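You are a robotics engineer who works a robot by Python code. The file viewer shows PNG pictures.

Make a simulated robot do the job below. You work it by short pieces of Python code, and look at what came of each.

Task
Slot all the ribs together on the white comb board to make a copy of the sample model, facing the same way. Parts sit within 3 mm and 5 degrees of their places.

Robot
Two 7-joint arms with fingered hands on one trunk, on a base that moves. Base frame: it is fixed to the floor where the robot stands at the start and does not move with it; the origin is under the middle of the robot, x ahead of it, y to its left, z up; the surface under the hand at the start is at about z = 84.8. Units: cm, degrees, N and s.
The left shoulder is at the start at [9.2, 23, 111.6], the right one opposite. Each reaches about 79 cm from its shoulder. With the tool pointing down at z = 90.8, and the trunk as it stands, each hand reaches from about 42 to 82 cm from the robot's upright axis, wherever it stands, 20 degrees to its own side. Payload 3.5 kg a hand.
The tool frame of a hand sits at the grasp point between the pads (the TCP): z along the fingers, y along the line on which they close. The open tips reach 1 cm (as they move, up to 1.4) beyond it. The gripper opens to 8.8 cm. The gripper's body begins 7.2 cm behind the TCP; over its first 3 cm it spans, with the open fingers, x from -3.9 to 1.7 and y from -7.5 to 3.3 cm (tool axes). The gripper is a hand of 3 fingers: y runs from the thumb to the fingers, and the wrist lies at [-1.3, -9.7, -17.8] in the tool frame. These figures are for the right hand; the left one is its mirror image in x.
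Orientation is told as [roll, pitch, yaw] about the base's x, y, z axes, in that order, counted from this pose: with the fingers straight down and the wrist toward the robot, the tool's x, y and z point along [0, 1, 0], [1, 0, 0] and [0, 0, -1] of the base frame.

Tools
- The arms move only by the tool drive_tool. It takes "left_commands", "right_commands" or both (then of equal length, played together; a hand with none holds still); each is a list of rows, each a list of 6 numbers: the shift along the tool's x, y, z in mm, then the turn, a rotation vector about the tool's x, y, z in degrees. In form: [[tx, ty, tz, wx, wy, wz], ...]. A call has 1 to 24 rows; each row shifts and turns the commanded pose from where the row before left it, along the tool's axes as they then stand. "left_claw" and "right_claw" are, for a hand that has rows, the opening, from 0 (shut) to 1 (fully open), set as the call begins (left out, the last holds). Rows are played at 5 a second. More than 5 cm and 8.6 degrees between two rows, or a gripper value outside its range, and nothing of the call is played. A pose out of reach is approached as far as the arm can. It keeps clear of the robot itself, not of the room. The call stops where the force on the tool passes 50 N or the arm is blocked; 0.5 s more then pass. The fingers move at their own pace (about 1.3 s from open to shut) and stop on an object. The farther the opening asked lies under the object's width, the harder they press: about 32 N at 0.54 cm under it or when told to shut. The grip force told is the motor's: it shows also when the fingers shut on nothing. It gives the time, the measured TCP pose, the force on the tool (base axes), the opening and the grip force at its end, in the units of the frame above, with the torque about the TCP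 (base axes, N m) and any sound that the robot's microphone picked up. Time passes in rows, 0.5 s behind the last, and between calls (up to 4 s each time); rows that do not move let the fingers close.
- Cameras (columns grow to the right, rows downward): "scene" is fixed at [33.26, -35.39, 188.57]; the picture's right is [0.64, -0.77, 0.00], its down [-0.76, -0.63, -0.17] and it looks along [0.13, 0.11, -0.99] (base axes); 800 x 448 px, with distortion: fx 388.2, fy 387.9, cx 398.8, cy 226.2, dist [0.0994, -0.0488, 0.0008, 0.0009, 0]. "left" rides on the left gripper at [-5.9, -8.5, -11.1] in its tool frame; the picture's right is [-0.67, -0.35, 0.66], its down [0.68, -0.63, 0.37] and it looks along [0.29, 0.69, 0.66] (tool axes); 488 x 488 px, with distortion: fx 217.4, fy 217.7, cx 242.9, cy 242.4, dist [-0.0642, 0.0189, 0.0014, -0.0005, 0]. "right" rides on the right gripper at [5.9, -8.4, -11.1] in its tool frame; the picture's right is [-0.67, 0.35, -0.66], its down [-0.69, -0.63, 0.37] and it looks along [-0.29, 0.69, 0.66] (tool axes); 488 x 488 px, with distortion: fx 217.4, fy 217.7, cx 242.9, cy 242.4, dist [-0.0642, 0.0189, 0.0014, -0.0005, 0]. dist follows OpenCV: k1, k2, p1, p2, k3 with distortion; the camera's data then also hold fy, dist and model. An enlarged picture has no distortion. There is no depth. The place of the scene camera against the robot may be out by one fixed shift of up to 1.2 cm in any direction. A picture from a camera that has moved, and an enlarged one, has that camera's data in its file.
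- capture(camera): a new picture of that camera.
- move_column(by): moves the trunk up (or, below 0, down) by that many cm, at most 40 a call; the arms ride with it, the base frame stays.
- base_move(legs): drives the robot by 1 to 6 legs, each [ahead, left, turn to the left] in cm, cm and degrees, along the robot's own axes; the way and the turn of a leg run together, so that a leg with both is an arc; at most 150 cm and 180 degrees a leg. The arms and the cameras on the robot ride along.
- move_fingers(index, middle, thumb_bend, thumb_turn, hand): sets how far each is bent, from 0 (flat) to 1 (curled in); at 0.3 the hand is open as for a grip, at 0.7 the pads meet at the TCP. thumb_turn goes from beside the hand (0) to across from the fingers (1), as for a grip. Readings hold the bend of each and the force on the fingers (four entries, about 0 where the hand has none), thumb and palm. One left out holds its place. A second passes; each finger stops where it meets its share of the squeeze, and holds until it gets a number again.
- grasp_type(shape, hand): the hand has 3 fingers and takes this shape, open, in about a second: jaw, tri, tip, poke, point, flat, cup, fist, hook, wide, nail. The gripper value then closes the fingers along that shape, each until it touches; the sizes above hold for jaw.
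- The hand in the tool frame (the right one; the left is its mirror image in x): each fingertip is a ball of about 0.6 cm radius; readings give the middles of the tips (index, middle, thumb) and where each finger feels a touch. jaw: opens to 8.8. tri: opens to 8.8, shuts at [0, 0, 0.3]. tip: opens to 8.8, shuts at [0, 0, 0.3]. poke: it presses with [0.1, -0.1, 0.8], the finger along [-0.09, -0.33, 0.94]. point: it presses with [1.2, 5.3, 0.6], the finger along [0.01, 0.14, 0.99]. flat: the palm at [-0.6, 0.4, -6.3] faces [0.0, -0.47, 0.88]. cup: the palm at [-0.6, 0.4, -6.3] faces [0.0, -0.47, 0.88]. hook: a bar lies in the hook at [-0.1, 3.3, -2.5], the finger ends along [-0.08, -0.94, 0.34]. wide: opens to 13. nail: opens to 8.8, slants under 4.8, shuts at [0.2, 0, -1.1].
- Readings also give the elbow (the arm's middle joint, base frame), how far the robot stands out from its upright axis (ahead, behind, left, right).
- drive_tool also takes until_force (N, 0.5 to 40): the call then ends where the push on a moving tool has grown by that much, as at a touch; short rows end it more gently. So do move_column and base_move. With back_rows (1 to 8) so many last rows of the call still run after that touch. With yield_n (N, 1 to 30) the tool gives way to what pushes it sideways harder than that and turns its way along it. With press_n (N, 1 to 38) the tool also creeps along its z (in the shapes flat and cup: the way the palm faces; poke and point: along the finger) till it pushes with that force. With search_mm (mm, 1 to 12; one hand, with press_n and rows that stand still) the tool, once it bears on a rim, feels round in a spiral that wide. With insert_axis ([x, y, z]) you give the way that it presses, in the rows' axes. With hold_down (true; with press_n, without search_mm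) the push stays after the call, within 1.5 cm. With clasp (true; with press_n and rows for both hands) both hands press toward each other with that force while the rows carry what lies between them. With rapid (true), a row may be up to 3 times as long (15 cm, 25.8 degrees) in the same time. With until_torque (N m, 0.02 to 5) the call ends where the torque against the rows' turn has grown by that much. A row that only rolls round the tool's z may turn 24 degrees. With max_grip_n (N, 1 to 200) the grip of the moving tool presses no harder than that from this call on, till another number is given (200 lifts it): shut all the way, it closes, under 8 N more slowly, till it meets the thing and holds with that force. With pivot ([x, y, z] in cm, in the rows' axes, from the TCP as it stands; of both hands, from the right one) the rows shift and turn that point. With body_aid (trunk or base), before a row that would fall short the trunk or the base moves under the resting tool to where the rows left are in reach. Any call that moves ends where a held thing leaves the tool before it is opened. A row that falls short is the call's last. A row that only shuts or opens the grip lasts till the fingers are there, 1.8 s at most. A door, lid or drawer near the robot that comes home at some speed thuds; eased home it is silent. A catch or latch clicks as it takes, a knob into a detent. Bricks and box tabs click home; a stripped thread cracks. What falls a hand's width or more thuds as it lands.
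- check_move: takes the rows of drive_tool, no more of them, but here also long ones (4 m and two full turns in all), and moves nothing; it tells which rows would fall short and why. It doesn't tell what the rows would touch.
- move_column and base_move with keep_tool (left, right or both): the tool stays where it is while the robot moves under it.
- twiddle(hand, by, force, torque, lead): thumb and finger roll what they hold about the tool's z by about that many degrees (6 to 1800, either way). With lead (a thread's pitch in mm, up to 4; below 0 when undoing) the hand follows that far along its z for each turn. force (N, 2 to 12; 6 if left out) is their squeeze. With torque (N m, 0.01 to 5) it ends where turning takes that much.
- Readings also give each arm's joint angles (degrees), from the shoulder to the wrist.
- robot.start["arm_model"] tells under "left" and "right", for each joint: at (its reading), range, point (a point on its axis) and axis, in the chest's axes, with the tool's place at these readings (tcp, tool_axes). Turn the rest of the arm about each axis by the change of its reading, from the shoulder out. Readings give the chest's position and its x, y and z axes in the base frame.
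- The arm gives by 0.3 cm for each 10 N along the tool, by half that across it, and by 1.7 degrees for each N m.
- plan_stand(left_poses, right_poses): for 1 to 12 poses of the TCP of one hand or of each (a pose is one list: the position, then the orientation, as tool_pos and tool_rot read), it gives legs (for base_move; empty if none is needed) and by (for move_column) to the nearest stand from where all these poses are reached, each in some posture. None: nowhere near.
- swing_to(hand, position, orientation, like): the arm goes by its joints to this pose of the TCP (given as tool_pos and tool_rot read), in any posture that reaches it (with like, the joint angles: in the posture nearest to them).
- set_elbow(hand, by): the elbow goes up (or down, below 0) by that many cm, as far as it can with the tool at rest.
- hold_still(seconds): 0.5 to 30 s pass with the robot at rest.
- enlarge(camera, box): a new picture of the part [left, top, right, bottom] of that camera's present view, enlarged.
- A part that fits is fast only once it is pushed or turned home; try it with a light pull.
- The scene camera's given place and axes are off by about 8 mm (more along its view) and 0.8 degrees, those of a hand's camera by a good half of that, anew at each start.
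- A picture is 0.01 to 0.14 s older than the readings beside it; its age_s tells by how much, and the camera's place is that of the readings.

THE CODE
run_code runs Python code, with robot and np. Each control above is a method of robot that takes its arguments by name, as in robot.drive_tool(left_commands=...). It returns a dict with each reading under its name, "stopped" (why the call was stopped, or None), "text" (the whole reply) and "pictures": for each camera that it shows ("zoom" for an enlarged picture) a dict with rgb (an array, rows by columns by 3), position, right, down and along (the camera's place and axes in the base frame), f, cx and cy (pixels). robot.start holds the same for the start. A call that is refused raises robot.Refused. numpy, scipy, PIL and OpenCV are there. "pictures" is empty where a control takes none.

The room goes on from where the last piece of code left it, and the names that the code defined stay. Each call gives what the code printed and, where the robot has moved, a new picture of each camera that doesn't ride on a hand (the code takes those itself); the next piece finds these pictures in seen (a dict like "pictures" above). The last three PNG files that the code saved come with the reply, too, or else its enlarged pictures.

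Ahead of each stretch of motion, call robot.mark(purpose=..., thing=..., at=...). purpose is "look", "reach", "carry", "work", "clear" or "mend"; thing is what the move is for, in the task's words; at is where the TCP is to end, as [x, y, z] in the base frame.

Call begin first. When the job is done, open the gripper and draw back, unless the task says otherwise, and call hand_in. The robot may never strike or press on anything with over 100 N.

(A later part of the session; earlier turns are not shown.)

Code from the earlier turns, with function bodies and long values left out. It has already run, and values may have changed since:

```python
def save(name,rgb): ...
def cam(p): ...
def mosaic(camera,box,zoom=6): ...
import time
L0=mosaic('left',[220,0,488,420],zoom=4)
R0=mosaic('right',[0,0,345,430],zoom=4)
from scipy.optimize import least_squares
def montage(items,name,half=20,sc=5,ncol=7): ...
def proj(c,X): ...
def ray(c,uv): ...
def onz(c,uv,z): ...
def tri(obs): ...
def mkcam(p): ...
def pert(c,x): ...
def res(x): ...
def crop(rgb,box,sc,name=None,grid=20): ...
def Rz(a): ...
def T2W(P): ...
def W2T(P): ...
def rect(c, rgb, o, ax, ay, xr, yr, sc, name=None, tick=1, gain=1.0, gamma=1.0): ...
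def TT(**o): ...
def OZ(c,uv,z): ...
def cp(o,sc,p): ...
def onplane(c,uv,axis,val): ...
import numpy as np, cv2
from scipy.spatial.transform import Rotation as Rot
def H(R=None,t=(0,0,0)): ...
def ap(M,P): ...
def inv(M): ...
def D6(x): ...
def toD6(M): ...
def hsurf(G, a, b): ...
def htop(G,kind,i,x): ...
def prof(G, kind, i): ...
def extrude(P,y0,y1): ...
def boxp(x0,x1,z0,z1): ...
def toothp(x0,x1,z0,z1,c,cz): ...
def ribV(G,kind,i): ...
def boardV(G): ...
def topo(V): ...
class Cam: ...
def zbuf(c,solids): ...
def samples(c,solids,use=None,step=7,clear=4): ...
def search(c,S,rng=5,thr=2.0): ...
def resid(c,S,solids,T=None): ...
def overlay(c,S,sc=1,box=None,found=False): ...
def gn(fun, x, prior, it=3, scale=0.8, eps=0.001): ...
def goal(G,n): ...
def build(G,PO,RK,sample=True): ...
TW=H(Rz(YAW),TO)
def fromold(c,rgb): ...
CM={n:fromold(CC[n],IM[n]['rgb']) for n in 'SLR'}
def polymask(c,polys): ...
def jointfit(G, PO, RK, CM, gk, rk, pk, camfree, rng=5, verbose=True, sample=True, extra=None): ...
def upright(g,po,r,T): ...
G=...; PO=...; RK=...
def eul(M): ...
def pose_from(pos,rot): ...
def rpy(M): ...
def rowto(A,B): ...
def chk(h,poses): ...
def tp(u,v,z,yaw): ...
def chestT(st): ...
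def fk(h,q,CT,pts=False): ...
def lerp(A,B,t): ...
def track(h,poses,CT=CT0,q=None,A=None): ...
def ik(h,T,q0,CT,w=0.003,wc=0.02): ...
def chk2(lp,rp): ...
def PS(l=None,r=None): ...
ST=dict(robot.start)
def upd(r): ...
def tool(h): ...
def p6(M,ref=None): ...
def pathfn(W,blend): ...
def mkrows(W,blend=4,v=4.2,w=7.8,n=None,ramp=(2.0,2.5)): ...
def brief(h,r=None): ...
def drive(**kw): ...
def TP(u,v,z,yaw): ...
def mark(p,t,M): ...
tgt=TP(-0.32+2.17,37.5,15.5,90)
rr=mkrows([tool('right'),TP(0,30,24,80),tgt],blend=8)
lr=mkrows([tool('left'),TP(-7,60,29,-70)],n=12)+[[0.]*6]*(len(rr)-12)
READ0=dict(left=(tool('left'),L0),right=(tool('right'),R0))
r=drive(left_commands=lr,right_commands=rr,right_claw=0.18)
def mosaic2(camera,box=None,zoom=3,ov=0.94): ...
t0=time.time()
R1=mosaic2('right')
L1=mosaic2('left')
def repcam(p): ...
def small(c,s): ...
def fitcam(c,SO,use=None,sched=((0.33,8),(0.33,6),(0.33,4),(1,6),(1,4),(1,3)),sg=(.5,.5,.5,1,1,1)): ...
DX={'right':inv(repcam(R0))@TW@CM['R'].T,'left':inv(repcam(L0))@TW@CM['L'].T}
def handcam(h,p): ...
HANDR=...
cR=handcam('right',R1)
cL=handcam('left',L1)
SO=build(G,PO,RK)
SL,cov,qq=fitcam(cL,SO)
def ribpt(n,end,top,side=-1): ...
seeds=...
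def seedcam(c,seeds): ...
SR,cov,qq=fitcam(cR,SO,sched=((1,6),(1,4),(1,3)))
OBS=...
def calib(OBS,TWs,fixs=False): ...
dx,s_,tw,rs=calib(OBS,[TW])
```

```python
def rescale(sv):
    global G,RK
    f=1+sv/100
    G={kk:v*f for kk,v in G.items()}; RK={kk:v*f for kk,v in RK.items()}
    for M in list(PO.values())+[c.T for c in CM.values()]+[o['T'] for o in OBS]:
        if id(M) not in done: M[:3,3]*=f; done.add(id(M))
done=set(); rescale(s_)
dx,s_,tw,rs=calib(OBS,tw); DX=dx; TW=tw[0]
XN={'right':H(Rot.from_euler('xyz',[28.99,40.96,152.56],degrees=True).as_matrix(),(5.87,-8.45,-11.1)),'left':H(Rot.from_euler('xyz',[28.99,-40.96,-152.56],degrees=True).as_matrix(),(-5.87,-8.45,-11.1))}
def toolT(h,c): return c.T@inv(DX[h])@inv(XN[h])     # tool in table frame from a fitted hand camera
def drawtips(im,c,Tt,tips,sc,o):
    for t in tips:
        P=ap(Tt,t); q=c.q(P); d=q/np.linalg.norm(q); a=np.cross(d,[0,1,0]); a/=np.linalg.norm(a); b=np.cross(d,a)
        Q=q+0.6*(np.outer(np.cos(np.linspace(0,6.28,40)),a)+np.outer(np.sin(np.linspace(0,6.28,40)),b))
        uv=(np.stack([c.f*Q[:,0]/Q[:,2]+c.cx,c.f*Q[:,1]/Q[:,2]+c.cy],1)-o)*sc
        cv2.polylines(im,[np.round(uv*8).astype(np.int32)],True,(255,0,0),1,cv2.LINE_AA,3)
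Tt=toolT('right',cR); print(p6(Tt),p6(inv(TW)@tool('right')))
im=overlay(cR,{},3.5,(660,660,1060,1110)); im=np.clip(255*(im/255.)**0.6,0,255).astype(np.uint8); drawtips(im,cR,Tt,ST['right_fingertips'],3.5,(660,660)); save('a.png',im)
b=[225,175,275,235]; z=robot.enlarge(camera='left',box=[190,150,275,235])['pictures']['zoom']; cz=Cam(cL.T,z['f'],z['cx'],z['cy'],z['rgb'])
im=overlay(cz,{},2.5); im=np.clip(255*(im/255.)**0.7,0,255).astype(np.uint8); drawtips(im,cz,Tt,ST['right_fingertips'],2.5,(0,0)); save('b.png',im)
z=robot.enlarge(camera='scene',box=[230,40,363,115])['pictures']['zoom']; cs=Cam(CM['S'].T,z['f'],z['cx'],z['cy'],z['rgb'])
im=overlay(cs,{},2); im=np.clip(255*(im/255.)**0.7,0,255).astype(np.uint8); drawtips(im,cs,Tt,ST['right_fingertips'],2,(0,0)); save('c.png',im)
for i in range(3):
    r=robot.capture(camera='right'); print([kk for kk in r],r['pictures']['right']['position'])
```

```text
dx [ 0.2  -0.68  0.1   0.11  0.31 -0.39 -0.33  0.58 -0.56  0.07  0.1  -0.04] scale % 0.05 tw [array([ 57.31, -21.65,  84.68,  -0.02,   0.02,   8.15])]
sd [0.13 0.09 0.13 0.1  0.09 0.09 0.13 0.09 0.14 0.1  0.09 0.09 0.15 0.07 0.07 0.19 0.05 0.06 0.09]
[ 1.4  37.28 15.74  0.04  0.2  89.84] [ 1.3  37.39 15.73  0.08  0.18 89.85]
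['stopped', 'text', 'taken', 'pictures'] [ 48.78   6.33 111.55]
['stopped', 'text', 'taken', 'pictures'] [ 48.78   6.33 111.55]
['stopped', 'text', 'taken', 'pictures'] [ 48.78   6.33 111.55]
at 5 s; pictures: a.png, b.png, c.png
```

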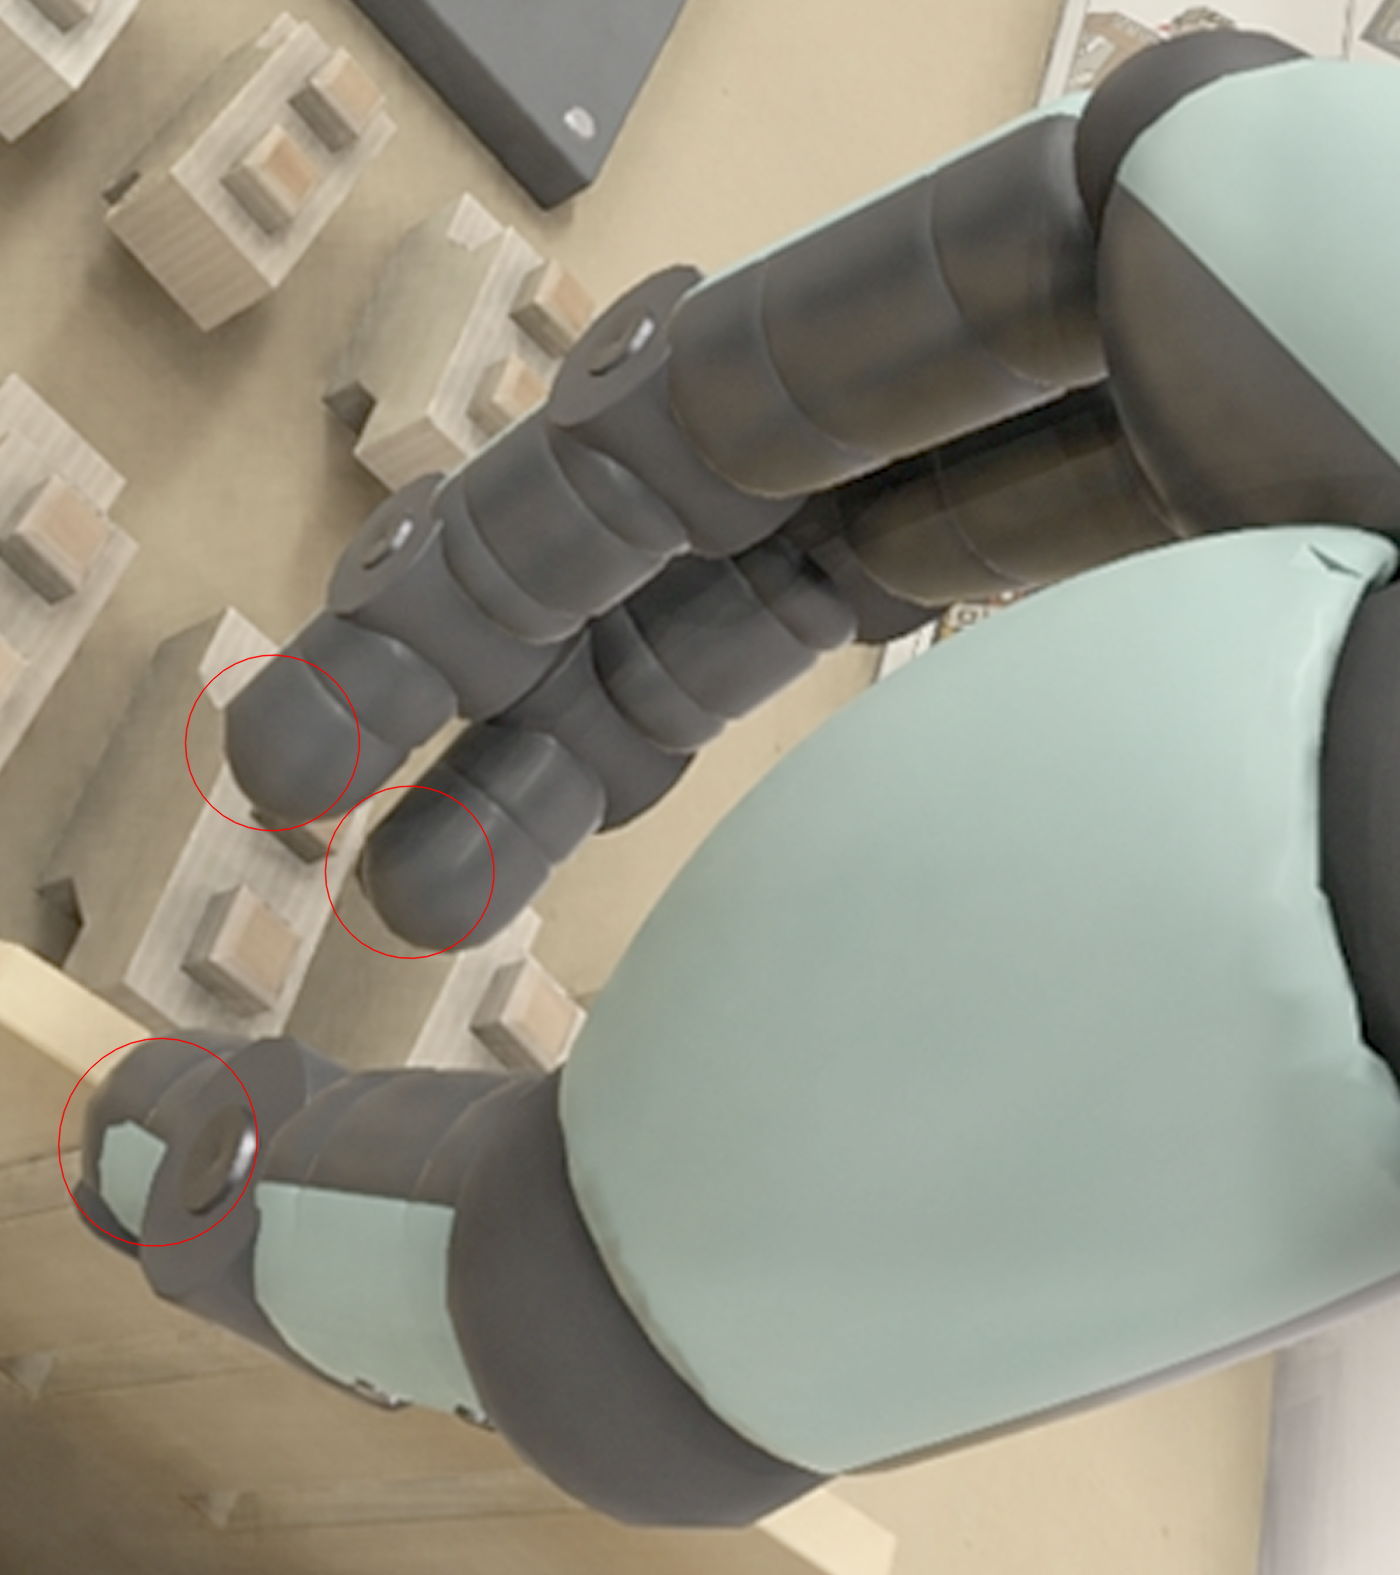

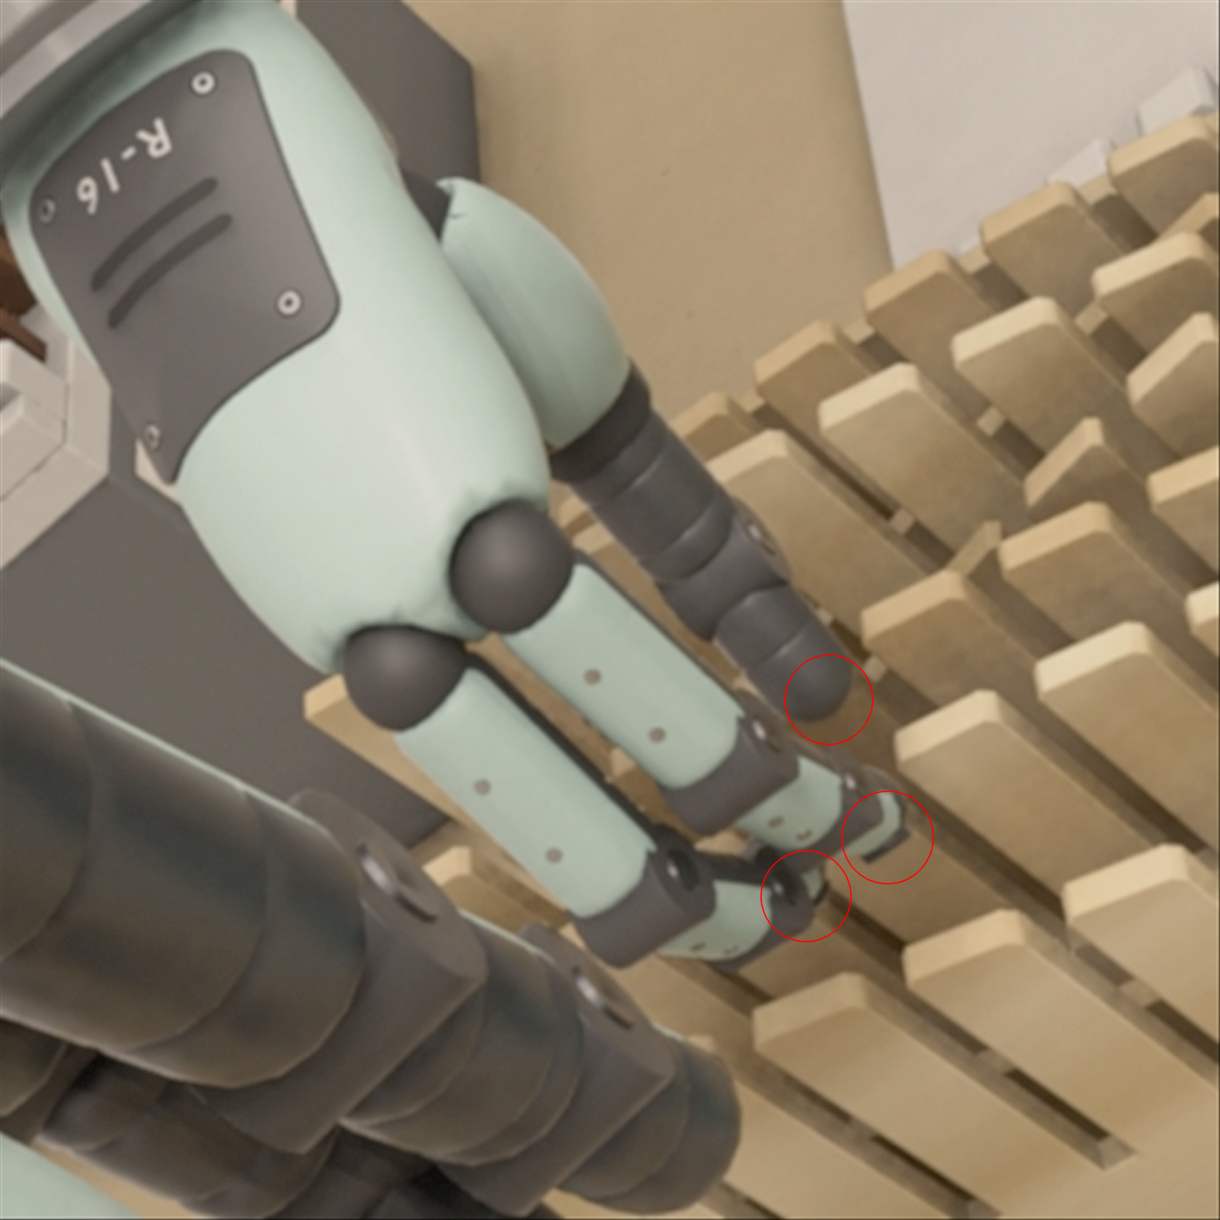

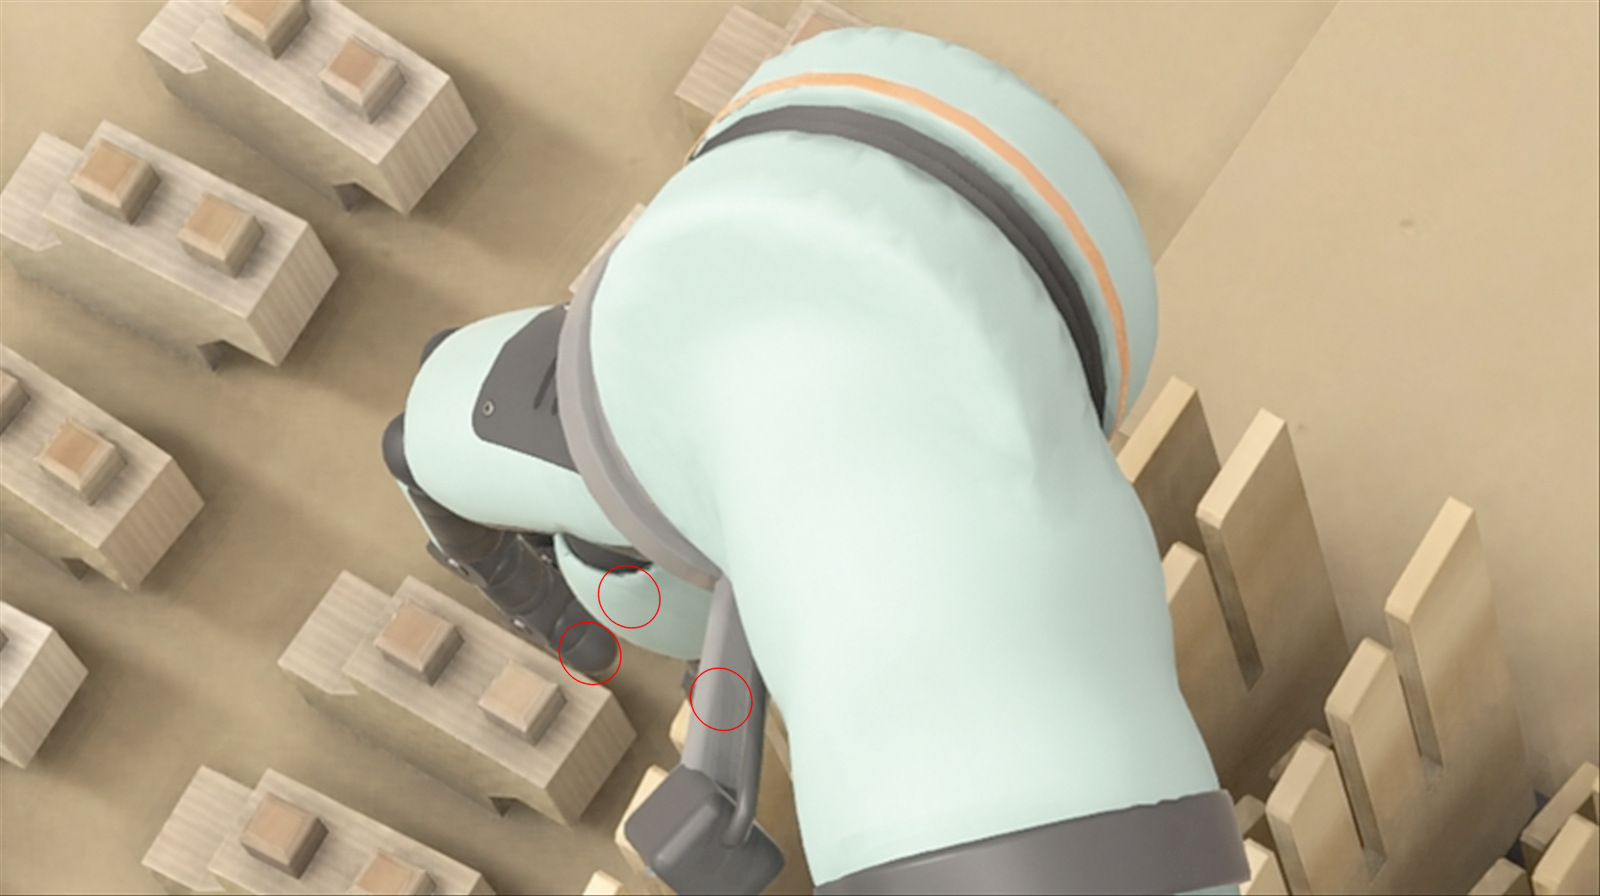

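```python
def triC(obs):
    A=np.zeros((3,3)); b=np.zeros(3)
    for c,uv in obs:
        d=c.ray(uv); P=np.eye(3)-np.outer(d,d); A+=P; b+=P@c.T[:3,3]
    return np.linalg.solve(A,b)
r1=lambda p:cp((660,660),3.5,p); lz=lambda p:(p[0]/2.5,p[1]/2.5)
print('thumb tip',ap(inv(Tt),triC([(cR,r1((180,1128))),(cz,lz((808,678)))])),'index tip',ap(inv(Tt),triC([(cR,r1((307,738))),(cs,(590/2,648/2))])),ST['right_fingertips'])
for nm,a,b in[('iDIP',(388,545),(850,780)),('iPIP',(622,345),(766,737)),('tIP',(220,1160),(760,535))]:
    print(nm,ap(inv(Tt),triC([(cR,r1(a)),(cz,lz(b))])))
TIPS=[('right',cR.f,cR.cx,cR.cy,ST['right_fingertips'][0],r1((307,738))),('right',cR.f,cR.cx,cR.cy,ST['right_fingertips'][1],r1((443,870))),('right',cR.f,cR.cx,cR.cy,ST['right_fingertips'][2],r1((180,1128)))]
Tl=toolT('left',cL)
im=overlay(cL,{},4,(660,680,800,800)); im=np.clip(255*(im/255.)**0.6,0,255).astype(np.uint8); drawtips(im,cL,Tl,ST['left_fingertips'],4,(660,680)); save('a.png',im)
im=overlay(cL,{},4,(840,1000,980,1140)); im=np.clip(255*(im/255.)**0.6,0,255).astype(np.uint8); drawtips(im,cL,Tl,ST['left_fingertips'],4,(840,1000)); save('b.png',im)
T0=toolT('left',CM['L']); im=overlay(CM['S'],{},3,(0,380,360,800)); im=np.clip(255*(im/255.)**0.6,0,255).astype(np.uint8); drawtips(im,CM['S'],T0,robot.start['left_fingertips'],3,(0,380)); save('c.png',im)
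```

```text
thumb tip [ 0.08 -1.6  -0.17] index tip [ 0.65  1.02 -0.34] [[0.54, 1.34, 0.34], [-0.91, 1.38, 0.38], [0.01, -1.53, 0.26]]
iDIP [ 1.22  1.88 -1.31]
iPIP [ 1.4   2.62 -3.26]
tIP [ 0.76 -2.54 -1.87]
at 5 s; pictures: a.png, b.png, c.png
```

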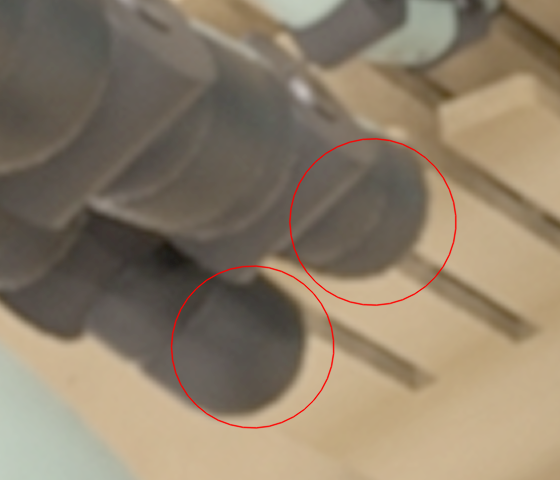

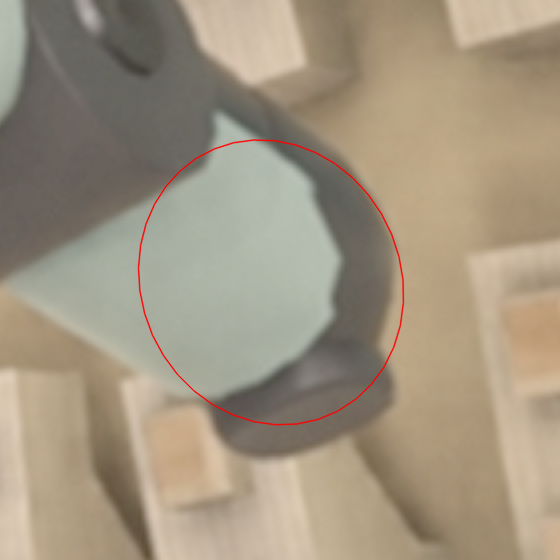

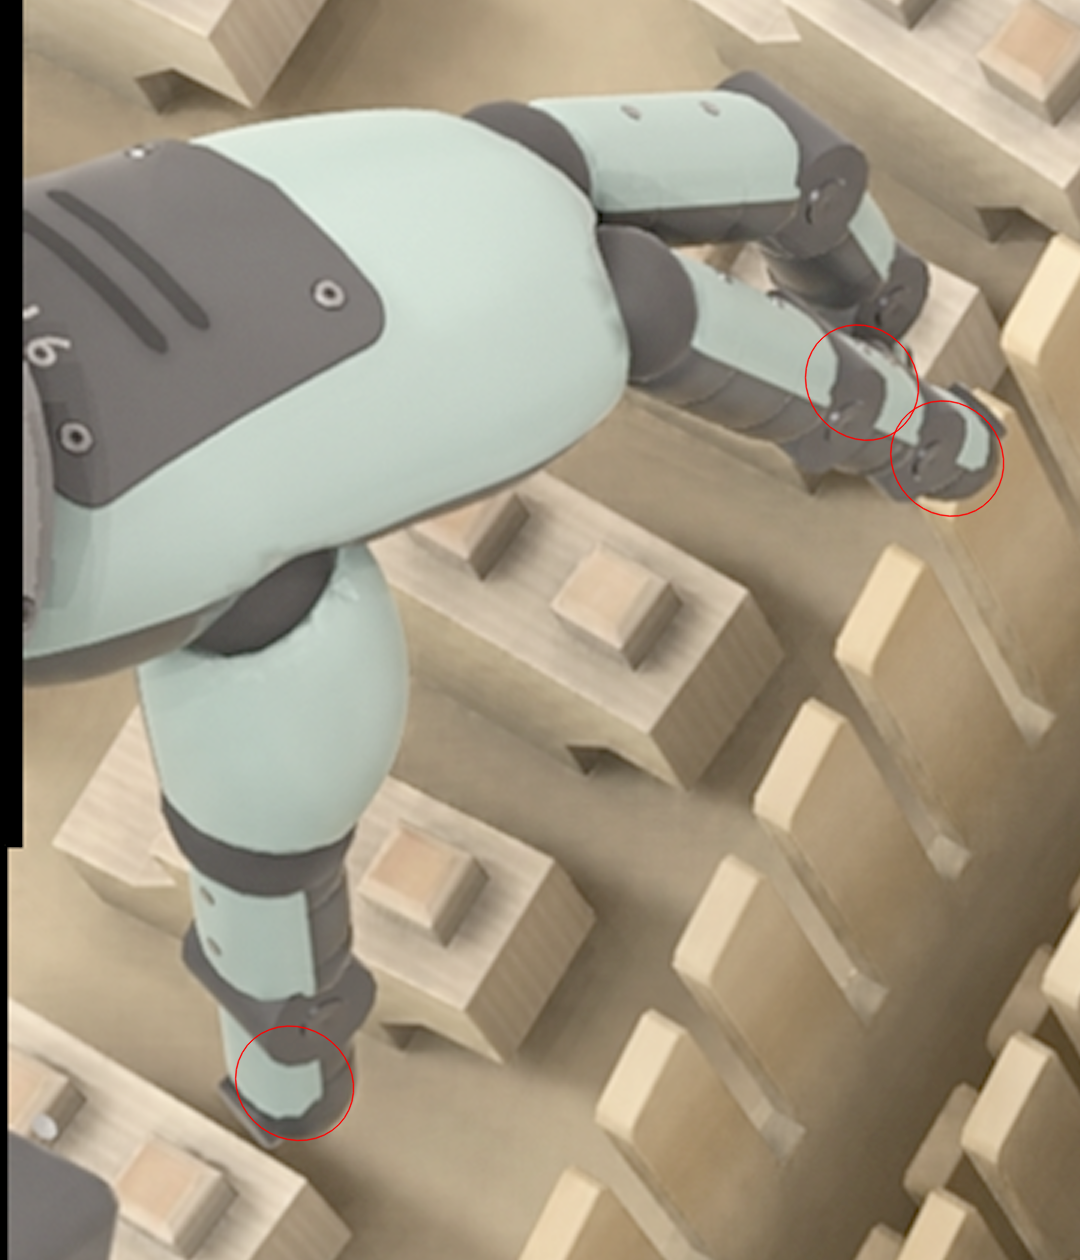

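```python
lt=ST['left_fingertips']
TIPS+=[('left',cL.f,cL.cx,cL.cy,lt[0],cp((660,680),4,(352,202))),('left',cL.f,cL.cx,cL.cy,lt[1],cp((660,680),4,(231,341))),('left',cL.f,cL.cx,cL.cy,lt[2],cp((840,1000),4,(268,290)))]
XT=[('right',cR.T,ST['right_fingertips'][2],cz,lz((808,678))),('right',cR.T,ST['right_fingertips'][0],cs,(590/2,648/2)),('left',CM['L'].T,robot.start['left_fingertips'][2],CM['S'],cp((0,380),3,(298,1078)))]
def calib(OBS,TWs,fixs=False,verbose=True):
    ns=len(TWs)
    def un(x): return dict(right=D6(x[:6]),left=D6(x[6:12])),x[12],[TWs[i]@D6(x[13+6*i:19+6*i]) for i in range(ns)]
    def f(x):
        dx,s_,tw=un(x); r=[]
        for o in OBS:
            T=o['T'].copy(); T[:3,3]*=1+s_/100
            r+=list(toD6(inv(o['rep']@dx[o['h']])@tw[o['st']]@T)/[.04,.04,.04,.08,.08,.08])
        for h,f_,cx,cy,P,uv in TIPS:
            q=ap(inv(XN[h]@dx[h]),P); r+=list((q[:2]-(np.array(uv)-(cx,cy))/f_*q[2])/0.08)
        for h,T,P,c,uv in XT:
            q=c.q(ap(T@inv(XN[h]@dx[h]),P)); r+=list((q[:2]-(np.array(uv)-(c.cx,c.cy))/c.f*q[2])/0.08)
        r+=list(x[:12]/[.35,.35,.35,.4,.4,.4,.35,.35,.35,.4,.4,.4])+[s_/(0.001 if fixs else 0.5)]
        for t in tw: r+=[np.degrees(t[2,0])/0.1,np.degrees(t[2,1])/0.1]
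        r+=[(tw[0][2,3]-0.17-84.8)/0.6]
        return np.array(r)
    r=least_squares(f,np.zeros(13+6*ns),loss='soft_l1',f_scale=2); dx,s_,tw=un(r.x); n=6*len(OBS)
    if verbose: print('dx',r.x[:12],'scale %',round(s_,2),'tw',[eul(t) for t in tw]); print('sd',np.sqrt(np.diag(np.linalg.inv(r.jac.T@r.jac)))); print('tips',r.fun[n:n+2*len(TIPS)+2*len(XT)]*0.08)
    return dx,s_,tw,r.fun[:n].reshape(-1,6)*[.04,.04,.04,.08,.08,.08]
dx,s_,tw,rs=calib(OBS,[TW]); print(rs); DX=dx; TW=tw[0]
print(p6(toolT('right',cR)),eul(PO['L8']),G['p'])
```

```text
dx [ 0.02 -0.59  0.32  0.14  0.29 -0.39 -0.19  0.69 -0.37  0.05  0.08 -0.03] scale % 0.08 tw [array([ 57.34, -21.62,  84.37,   0.  ,   0.03,   8.17])]
sd [0.04 0.04 0.05 0.07 0.07 0.07 0.04 0.04 0.06 0.07 0.07 0.08 0.11 0.06 0.05 0.07 0.04 0.05 0.06]
tips [-0.06 -0.02 -0.05 -0.02  0.03  0.07  0.    0.02  0.   -0.07 -0.1  -0.08  0.08  0.11 -0.06 -0.03 -0.11 -0.03]
[[-0.   -0.01 -0.01  0.02 -0.03  0.  ]
 [ 0.02  0.01 -0.01 -0.01  0.01  0.05]
 [ 0.02  0.02 -0.02 -0.04  0.06 -0.02]
 [ 0.02  0.01  0.   -0.01  0.03 -0.07]]
[ 1.41 37.23 16.04  0.02  0.21 89.81] [-0.32 37.79  0.68  0.05 -0.    0.05] 2.388071948733293
at 5 s; pictures: none, as the robot has not moved
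```

```python
def now(h):
    p=robot.capture(camera=h)['pictures'][h]; return inv(TW)@repcam(p)@inv(XN[h])      # tool in table frame
def grasp(h,n,sgn,xg,d):
    m=-0.19 if h=='right' else 0.2
    R=np.array([[sgn,0,0],[0,-sgn,0],[0,0,-1]],float).T
    P=np.array([xg,0,htop(G,n[0],int(n[1:]),xg)-d])
    return H(R,P-R@np.array([m,-0.07,0.32]))
def up(M,dz,du=0,dv=0):
    o=M.copy(); o[:3,3]+=(du,dv,dz); return o
def markT(p,t,M): mark(p,t,TW@M)
def fing(h): print('tips',ST[h+'_fingertips'],'ff',ST[h+'_finger forces'],'bend',ST[h+'_bend'],{kk:v for kk,v in ST.items() if h in kk and 'touch' in kk})
A=toolT('right',cR); print(p6(A),p6(now('right')))
Bg=PO['L8']@grasp('right','L8',-1,G['p'],0.85); print(p6(Bg))
markT('reach','light rib 9 (tallest)',Bg)
r=drive(right_commands=mkrows([A,up(Bg,2.2),Bg],blend=1,v=1.0),until_force=4); brief('right'); print(p6(now('right')))
if not r['stopped']:
    r=drive(right_commands=[[0.]*6]*2,right_claw=0,max_grip_n=20); print(r['text']); print(p6(now('right')))
R2=mosaic2('right',[0,160,340,488]); save('a.png',R2['rgb'])
```

```text
[ 1.41 37.23 16.04  0.02  0.21 89.81] [ 1.37 37.28 16.03  0.09  0.22 89.85]
[ 1.87 37.85 11.7  -0.   -0.05 90.05]
right T [ 1.83 37.86 11.76 -0.23  0.   89.83] F [-0.2, 0.1, 0.4] M [0.01, -0.01, -0.01] w 1.67 g 0.2 q [  92    3  -32   51  106 -102  -10] | stop: None | t 7.6
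[ 1.92 37.86 11.79 -0.21 -0.08 89.85]
clock: 9.2
left_tool_pos: [41.56, 36.52, 113.93]
left_tool_rot: [-0.2, -0.2, -62.0]
left_ft_force: [0.1, 0.1, 1.0]
left_mean force: [-0.12, -0.33, 0.18]
left_moment: [0.02, -0.02, -0.02]
left_width: 8.77
left_gripper_force: 0.1
left_shape: jaw
left_bend: [0.3, 0.3, 0.3, 0.97]
left_finger forces: [0.0, 0.1, 0.0, 0.0, 0.0, 0.0]
left_fingertips: [[-0.46, 4.89, 0.24], [0.9, 4.98, 0.3], [0.08, -5.03, 0.16]]
left_joint angles: [47.5, 91.0, 8.2, 98.3, 164.1, -121.4, 15.5]
left_elbow: [17.68, 52.48, 112.73]
right_tool_pos: [53.76, 16.13, 96.1]
right_tool_rot: [-0.2, -0.1, 98.0]
right_ft_force: [0.1, 0.6, 0.4]
right_mean force: [-0.06, 0.13, 0.18]
right_moment: [0.03, 0.02, -0.01]
right_width: 0.16
right_gripper_force: 19.7
right_shape: jaw
right_bend: [0.71, 0.7, 0.68, 1.0]
right_finger forces: [11.5, 7.8, 0.0, 0.1, 16.5, 0.0]
right_fingertips: [[0.93, 0.41, 0.18], [-0.94, 0.51, 0.28], [0.0, -0.71, 0.23]]
right_touch: [[0.87, 0.17, 0.29], [-0.92, 0.22, 0.31], [-0.01, -0.44, 0.17]]
right_joint angles: [92.0, 2.8, -32.3, 51.5, 106.4, -101.7, -10.2]
right_elbow: [37.35, -13.86, 105.29]
right joints allow a turn about the tool's z of: [130.0, -20.0]
trunk travel left (down, up): [-17.5, 28.0]
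robot x, y, heading: [-0.14, -0.08, -0.1]
stands out: [61.8, 23.0, 59.2, 31.0]
chest position: [3.52, 0.22, 109.63]
chest axes: [[0.9783, -0.0004, -0.2073], [0.0, 1.0, -0.0021], [0.2073, 0.0021, 0.9783]]
[ 1.91 37.86 11.77 -0.22 -0.1  89.82]
at 9 s; pictures: scene, a.png
```

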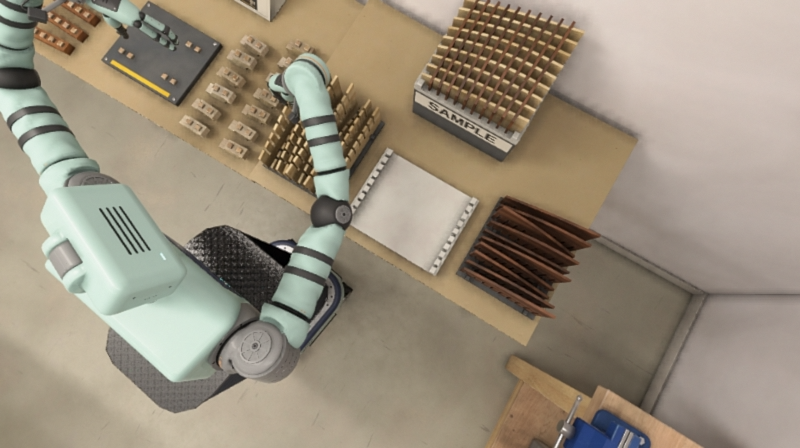

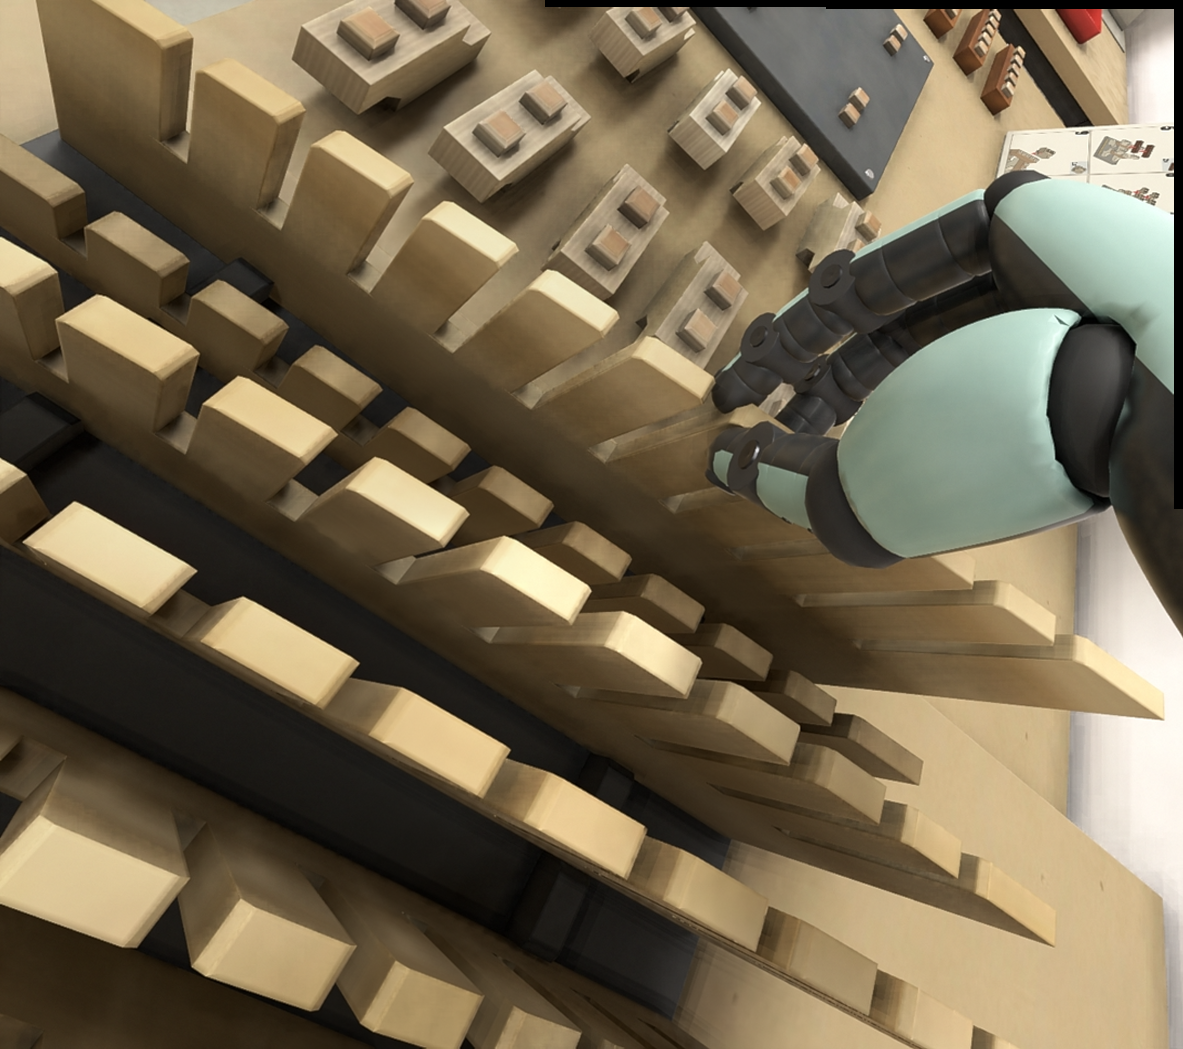

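```python
HANDC={'right':[(700,860),(830,730),(960,680),(1010,655),(1120,680),(1330,770),(1560,890),(1560,1560),(1370,1560),(1340,1370),(1200,1230),(1085,1020),(880,1080),(790,1050),(695,985),(695,925)]}
refc=(R1['cx'],R1['cy'],R1['f'])
HANDC['left']=[(2*refc[0]-x,y) for x,y in HANDC['right']]
def mkhand(h,p):
    c=handcam(h,p); poly=(np.array(HANDC[h],float)-refc[:2])/refc[2]*p['f']+(p['cx'],p['cy']); c.mask=polymask(c,[poly]); return c
def fitrib(cams,SO,n,M,sched=((0.33,8),(0.33,5),(1,6),(1,4),(1,3)),sg=(.3,.3,.3,3,3,3),piv=None):
    V=ribV(G,n[0],int(n[1:])); SO=dict(SO); sg=np.array(sg,float); Pv=H(None,(0,0,0) if piv is None else piv)
    for s,rng in sched:
        cs=[c if s==1 else small(c,s) for c in cams]; SO[n]=ap(M,V)
        Ss=[search(c,samples(c,SO,lambda k_:k_==n,step=6 if s==1 else 3,clear=4 if s==1 else 2.2),rng) for c in cs]
        mk=lambda x:M@Pv@D6(x)@inv(Pv)
        x,cov,r=gn(lambda x:np.concatenate([resid(c,S,{n:ap(mk(x),V)}) for c,S in zip(cs,Ss)]),np.zeros(6),lambda x:x/sg,scale=0.8 if rng<=4 else 2)
        M=mk(x)
    SO[n]=ap(M,V); Ss=[search(c,samples(c,SO,lambda k_:k_==n,step=6),3) for c in cams]
    o=np.concatenate([np.where(S[n]['w']>0,S[n]['off'],9) for S in Ss if n in S])
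    return M,Ss,(len(o),round(float(np.mean(np.abs(o)<1)),2)),np.sqrt(np.diag(cov))
c=mkhand('right',R2); SO=build(G,PO,RK)
S,cov,qq=fitcam(c,SO,use=lambda k_:k_!='L8'); print(qq,p6(toolT('right',c)))
OBS.append(dict(h='right',rep=repcam(R2),T=c.T,tool=tool('right'),st=0))
M,Ss,qq,sd=fitrib([c],SO,'L8',PO['L8'],piv=(2.4,0,10.6)); print(qq,sd,eul(M))
IH0=inv(toolT('right',c))@M; print('in hand',eul(IH0))
A=now('right'); B=up(A,15.3)
markT('carry','light rib 9 (tallest)',B)
r=drive(right_commands=mkrows([A,B],v=3.0,ramp=(4,2.5))); brief('right'); fing('right')
R3=mosaic2('right',[0,110,400,488]); save('a.png',R3['rgb'])
```

```text
(1832, 0.82) [ 1.95 37.87 11.69 -0.3  -0.07 89.88]
(848, 0.8) [0.01 0.   0.01 0.06 0.04 0.03] [-0.45 37.81  0.68  1.29 -0.07  0.17]
in hand [   2.46   -0.07   11.   -178.78   -0.22  179.7 ]
right T [ 1.8  37.89 27.27 -0.13 -0.1  89.93] F [-0.3, 0.8, -1.5] M [0.02, 0.01, 0.03] w 0.0 g 19.8 q [ 116    3  -25   31  119 -114   -7] | stop: None | t 12.2
tips [[0.46, 0.32, 0.17], [-0.94, 0.51, 0.28], [0.31, -0.4, 0.13]] ff [24.9, 7.9, 0.0, 0.0, 18.4, 0.0] bend [0.71, 0.7, 0.69, 1.0] {'right_touch': [[0.45, 0.43, 0.41], [-0.75, 0.13, 0.29], [0.06, -0.03, 0.16]]}
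at 12 s; pictures: scene, a.png
```

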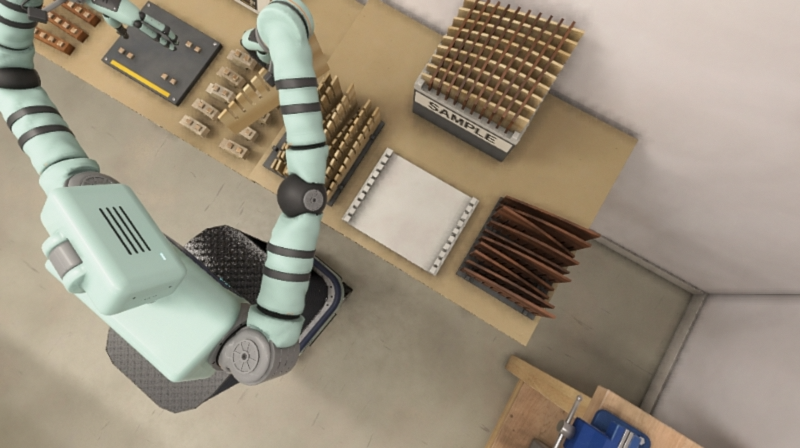

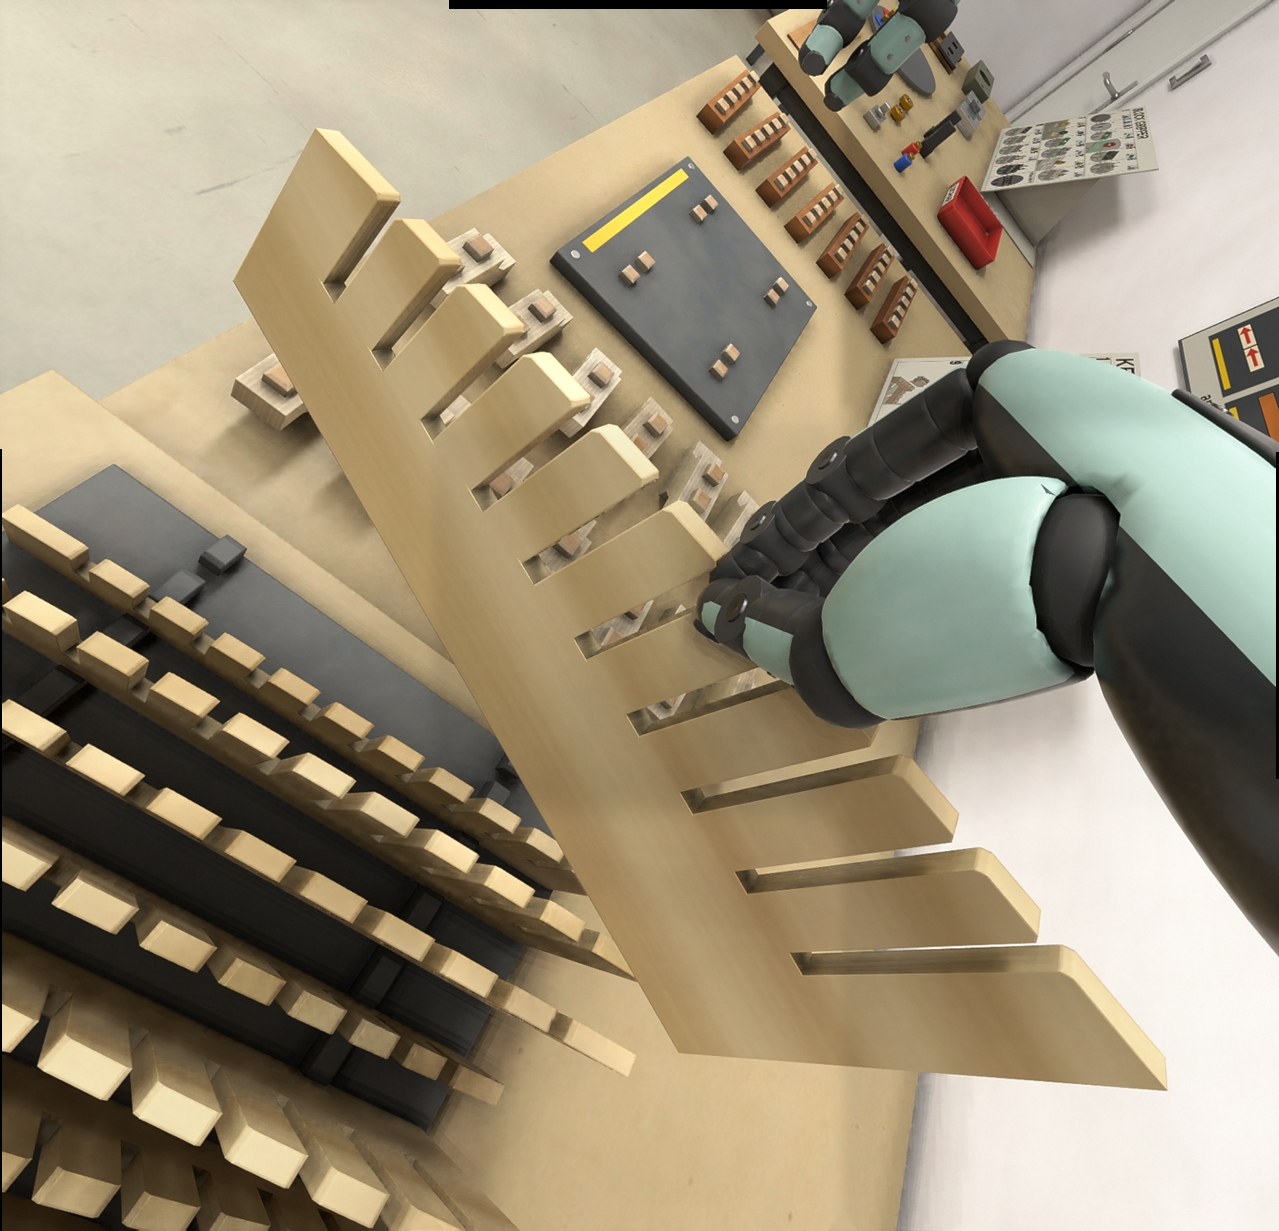

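```python
c=mkhand('right',R3); Tt=toolT('right',c)
PO['L8']=Tt@IH0
def seedrib(c,n,M,seeds):
    L=G['Ll'] if n[0]=='L' else G['Ld']
    P=np.array([(e*L,sd*G['t']/2,htop(G,n[0],int(n[1:]),e*L) if t else 0) for (e,t,sd),_ in seeds]); U=np.array([s_[1] for s_ in seeds],float)
    r=least_squares(lambda x:np.r_[(c.proj(ap(M@D6(x),P))-U).ravel(),x/10],np.zeros(6)); return M@D6(r.x),r.fun
PO['L8'],f_=seedrib(c,'L8',PO['L8'],[((-1,0,-1),(234,281)),((-1,1,-1),(317,128)),((1,0,-1),(679,1051)),((1,1,-1),(1167,1090))]); print(f_)
SO=build(G,PO,RK); S,cov,qq=fitcam(c,SO,use=lambda k_:k_!='L8'); print(qq,p6(toolT('right',c)),p6(Tt))
M,Ss,qq,sd=fitrib([c],SO,'L8',PO['L8'],piv=(2.4,0,10.6)); print(qq,sd,eul(M)); PO['L8']=M
Tt=toolT('right',c); IH=inv(Tt)@M; print('in hand',eul(IH))
print('tips in rib frame',ap(inv(IH),ST['right_fingertips']),'touch',ap(inv(IH),ST['right_touch']),'top',htop(G,'L',8,np.array([1.5,2.4,3.2])))
print('before',ap(inv(IH0),[[0.93, 0.41, 0.18], [-0.94, 0.51, 0.28], [0.0, -0.71, 0.23]]))
print('lowest',ap(M,[(-13.7,0,0),(13.7,0,0)]))
z=robot.enlarge(camera='right',box=[215,235,305,325])['pictures']['zoom']; save('a.png',cv2.resize(np.clip(255*(z['rgb']/255.)**0.6,0,255).astype(np.uint8),None,fx=2,fy=2,interpolation=cv2.INTER_CUBIC))
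z=robot.enlarge(camera='left',box=[90,20,330,260])['pictures']['zoom']; save('b.png',cv2.resize(np.clip(255*(z['rgb']/255.)**0.8,0,255).astype(np.uint8),None,fx=2,fy=2,interpolation=cv2.INTER_CUBIC))
```

```text
[ 0.17 -0.69 -0.21  0.16  0.83  0.54 -0.47 -0.03  0.04 -0.11  0.   -1.09  0.   -2.21]
(1274, 0.83) [ 1.92 37.85 27.05 -0.14 -0.07 89.97] [ 1.9  37.75 27.18 -0.07 -0.09 89.98]
(1119, 0.92) [0.   0.   0.   0.04 0.03 0.02] [ -0.15  36.68  16.05  -9.49  -1.62 -21.76]
in hand [   2.09   -1.18   10.99  170.39    1.52 -158.27]
tips in rib frame [[ 1.25  0.17 10.98]
 [ 2.48  0.88 10.95]
 [ 1.66 -0.44 10.9 ]] touch [[ 1.21  0.31 10.76]
 [ 2.44  0.46 10.87]
 [ 1.75 -0.   10.95]] top [11.32 11.55 11.76]
before [[ 1.49  0.71 10.81]
 [ 3.36  0.8  10.72]
 [ 2.41 -0.42 10.79]]
lowest [[-12.87  41.76  15.66]
 [ 12.57  31.6   16.44]]
at 12 s; pictures: a.png, b.png
```

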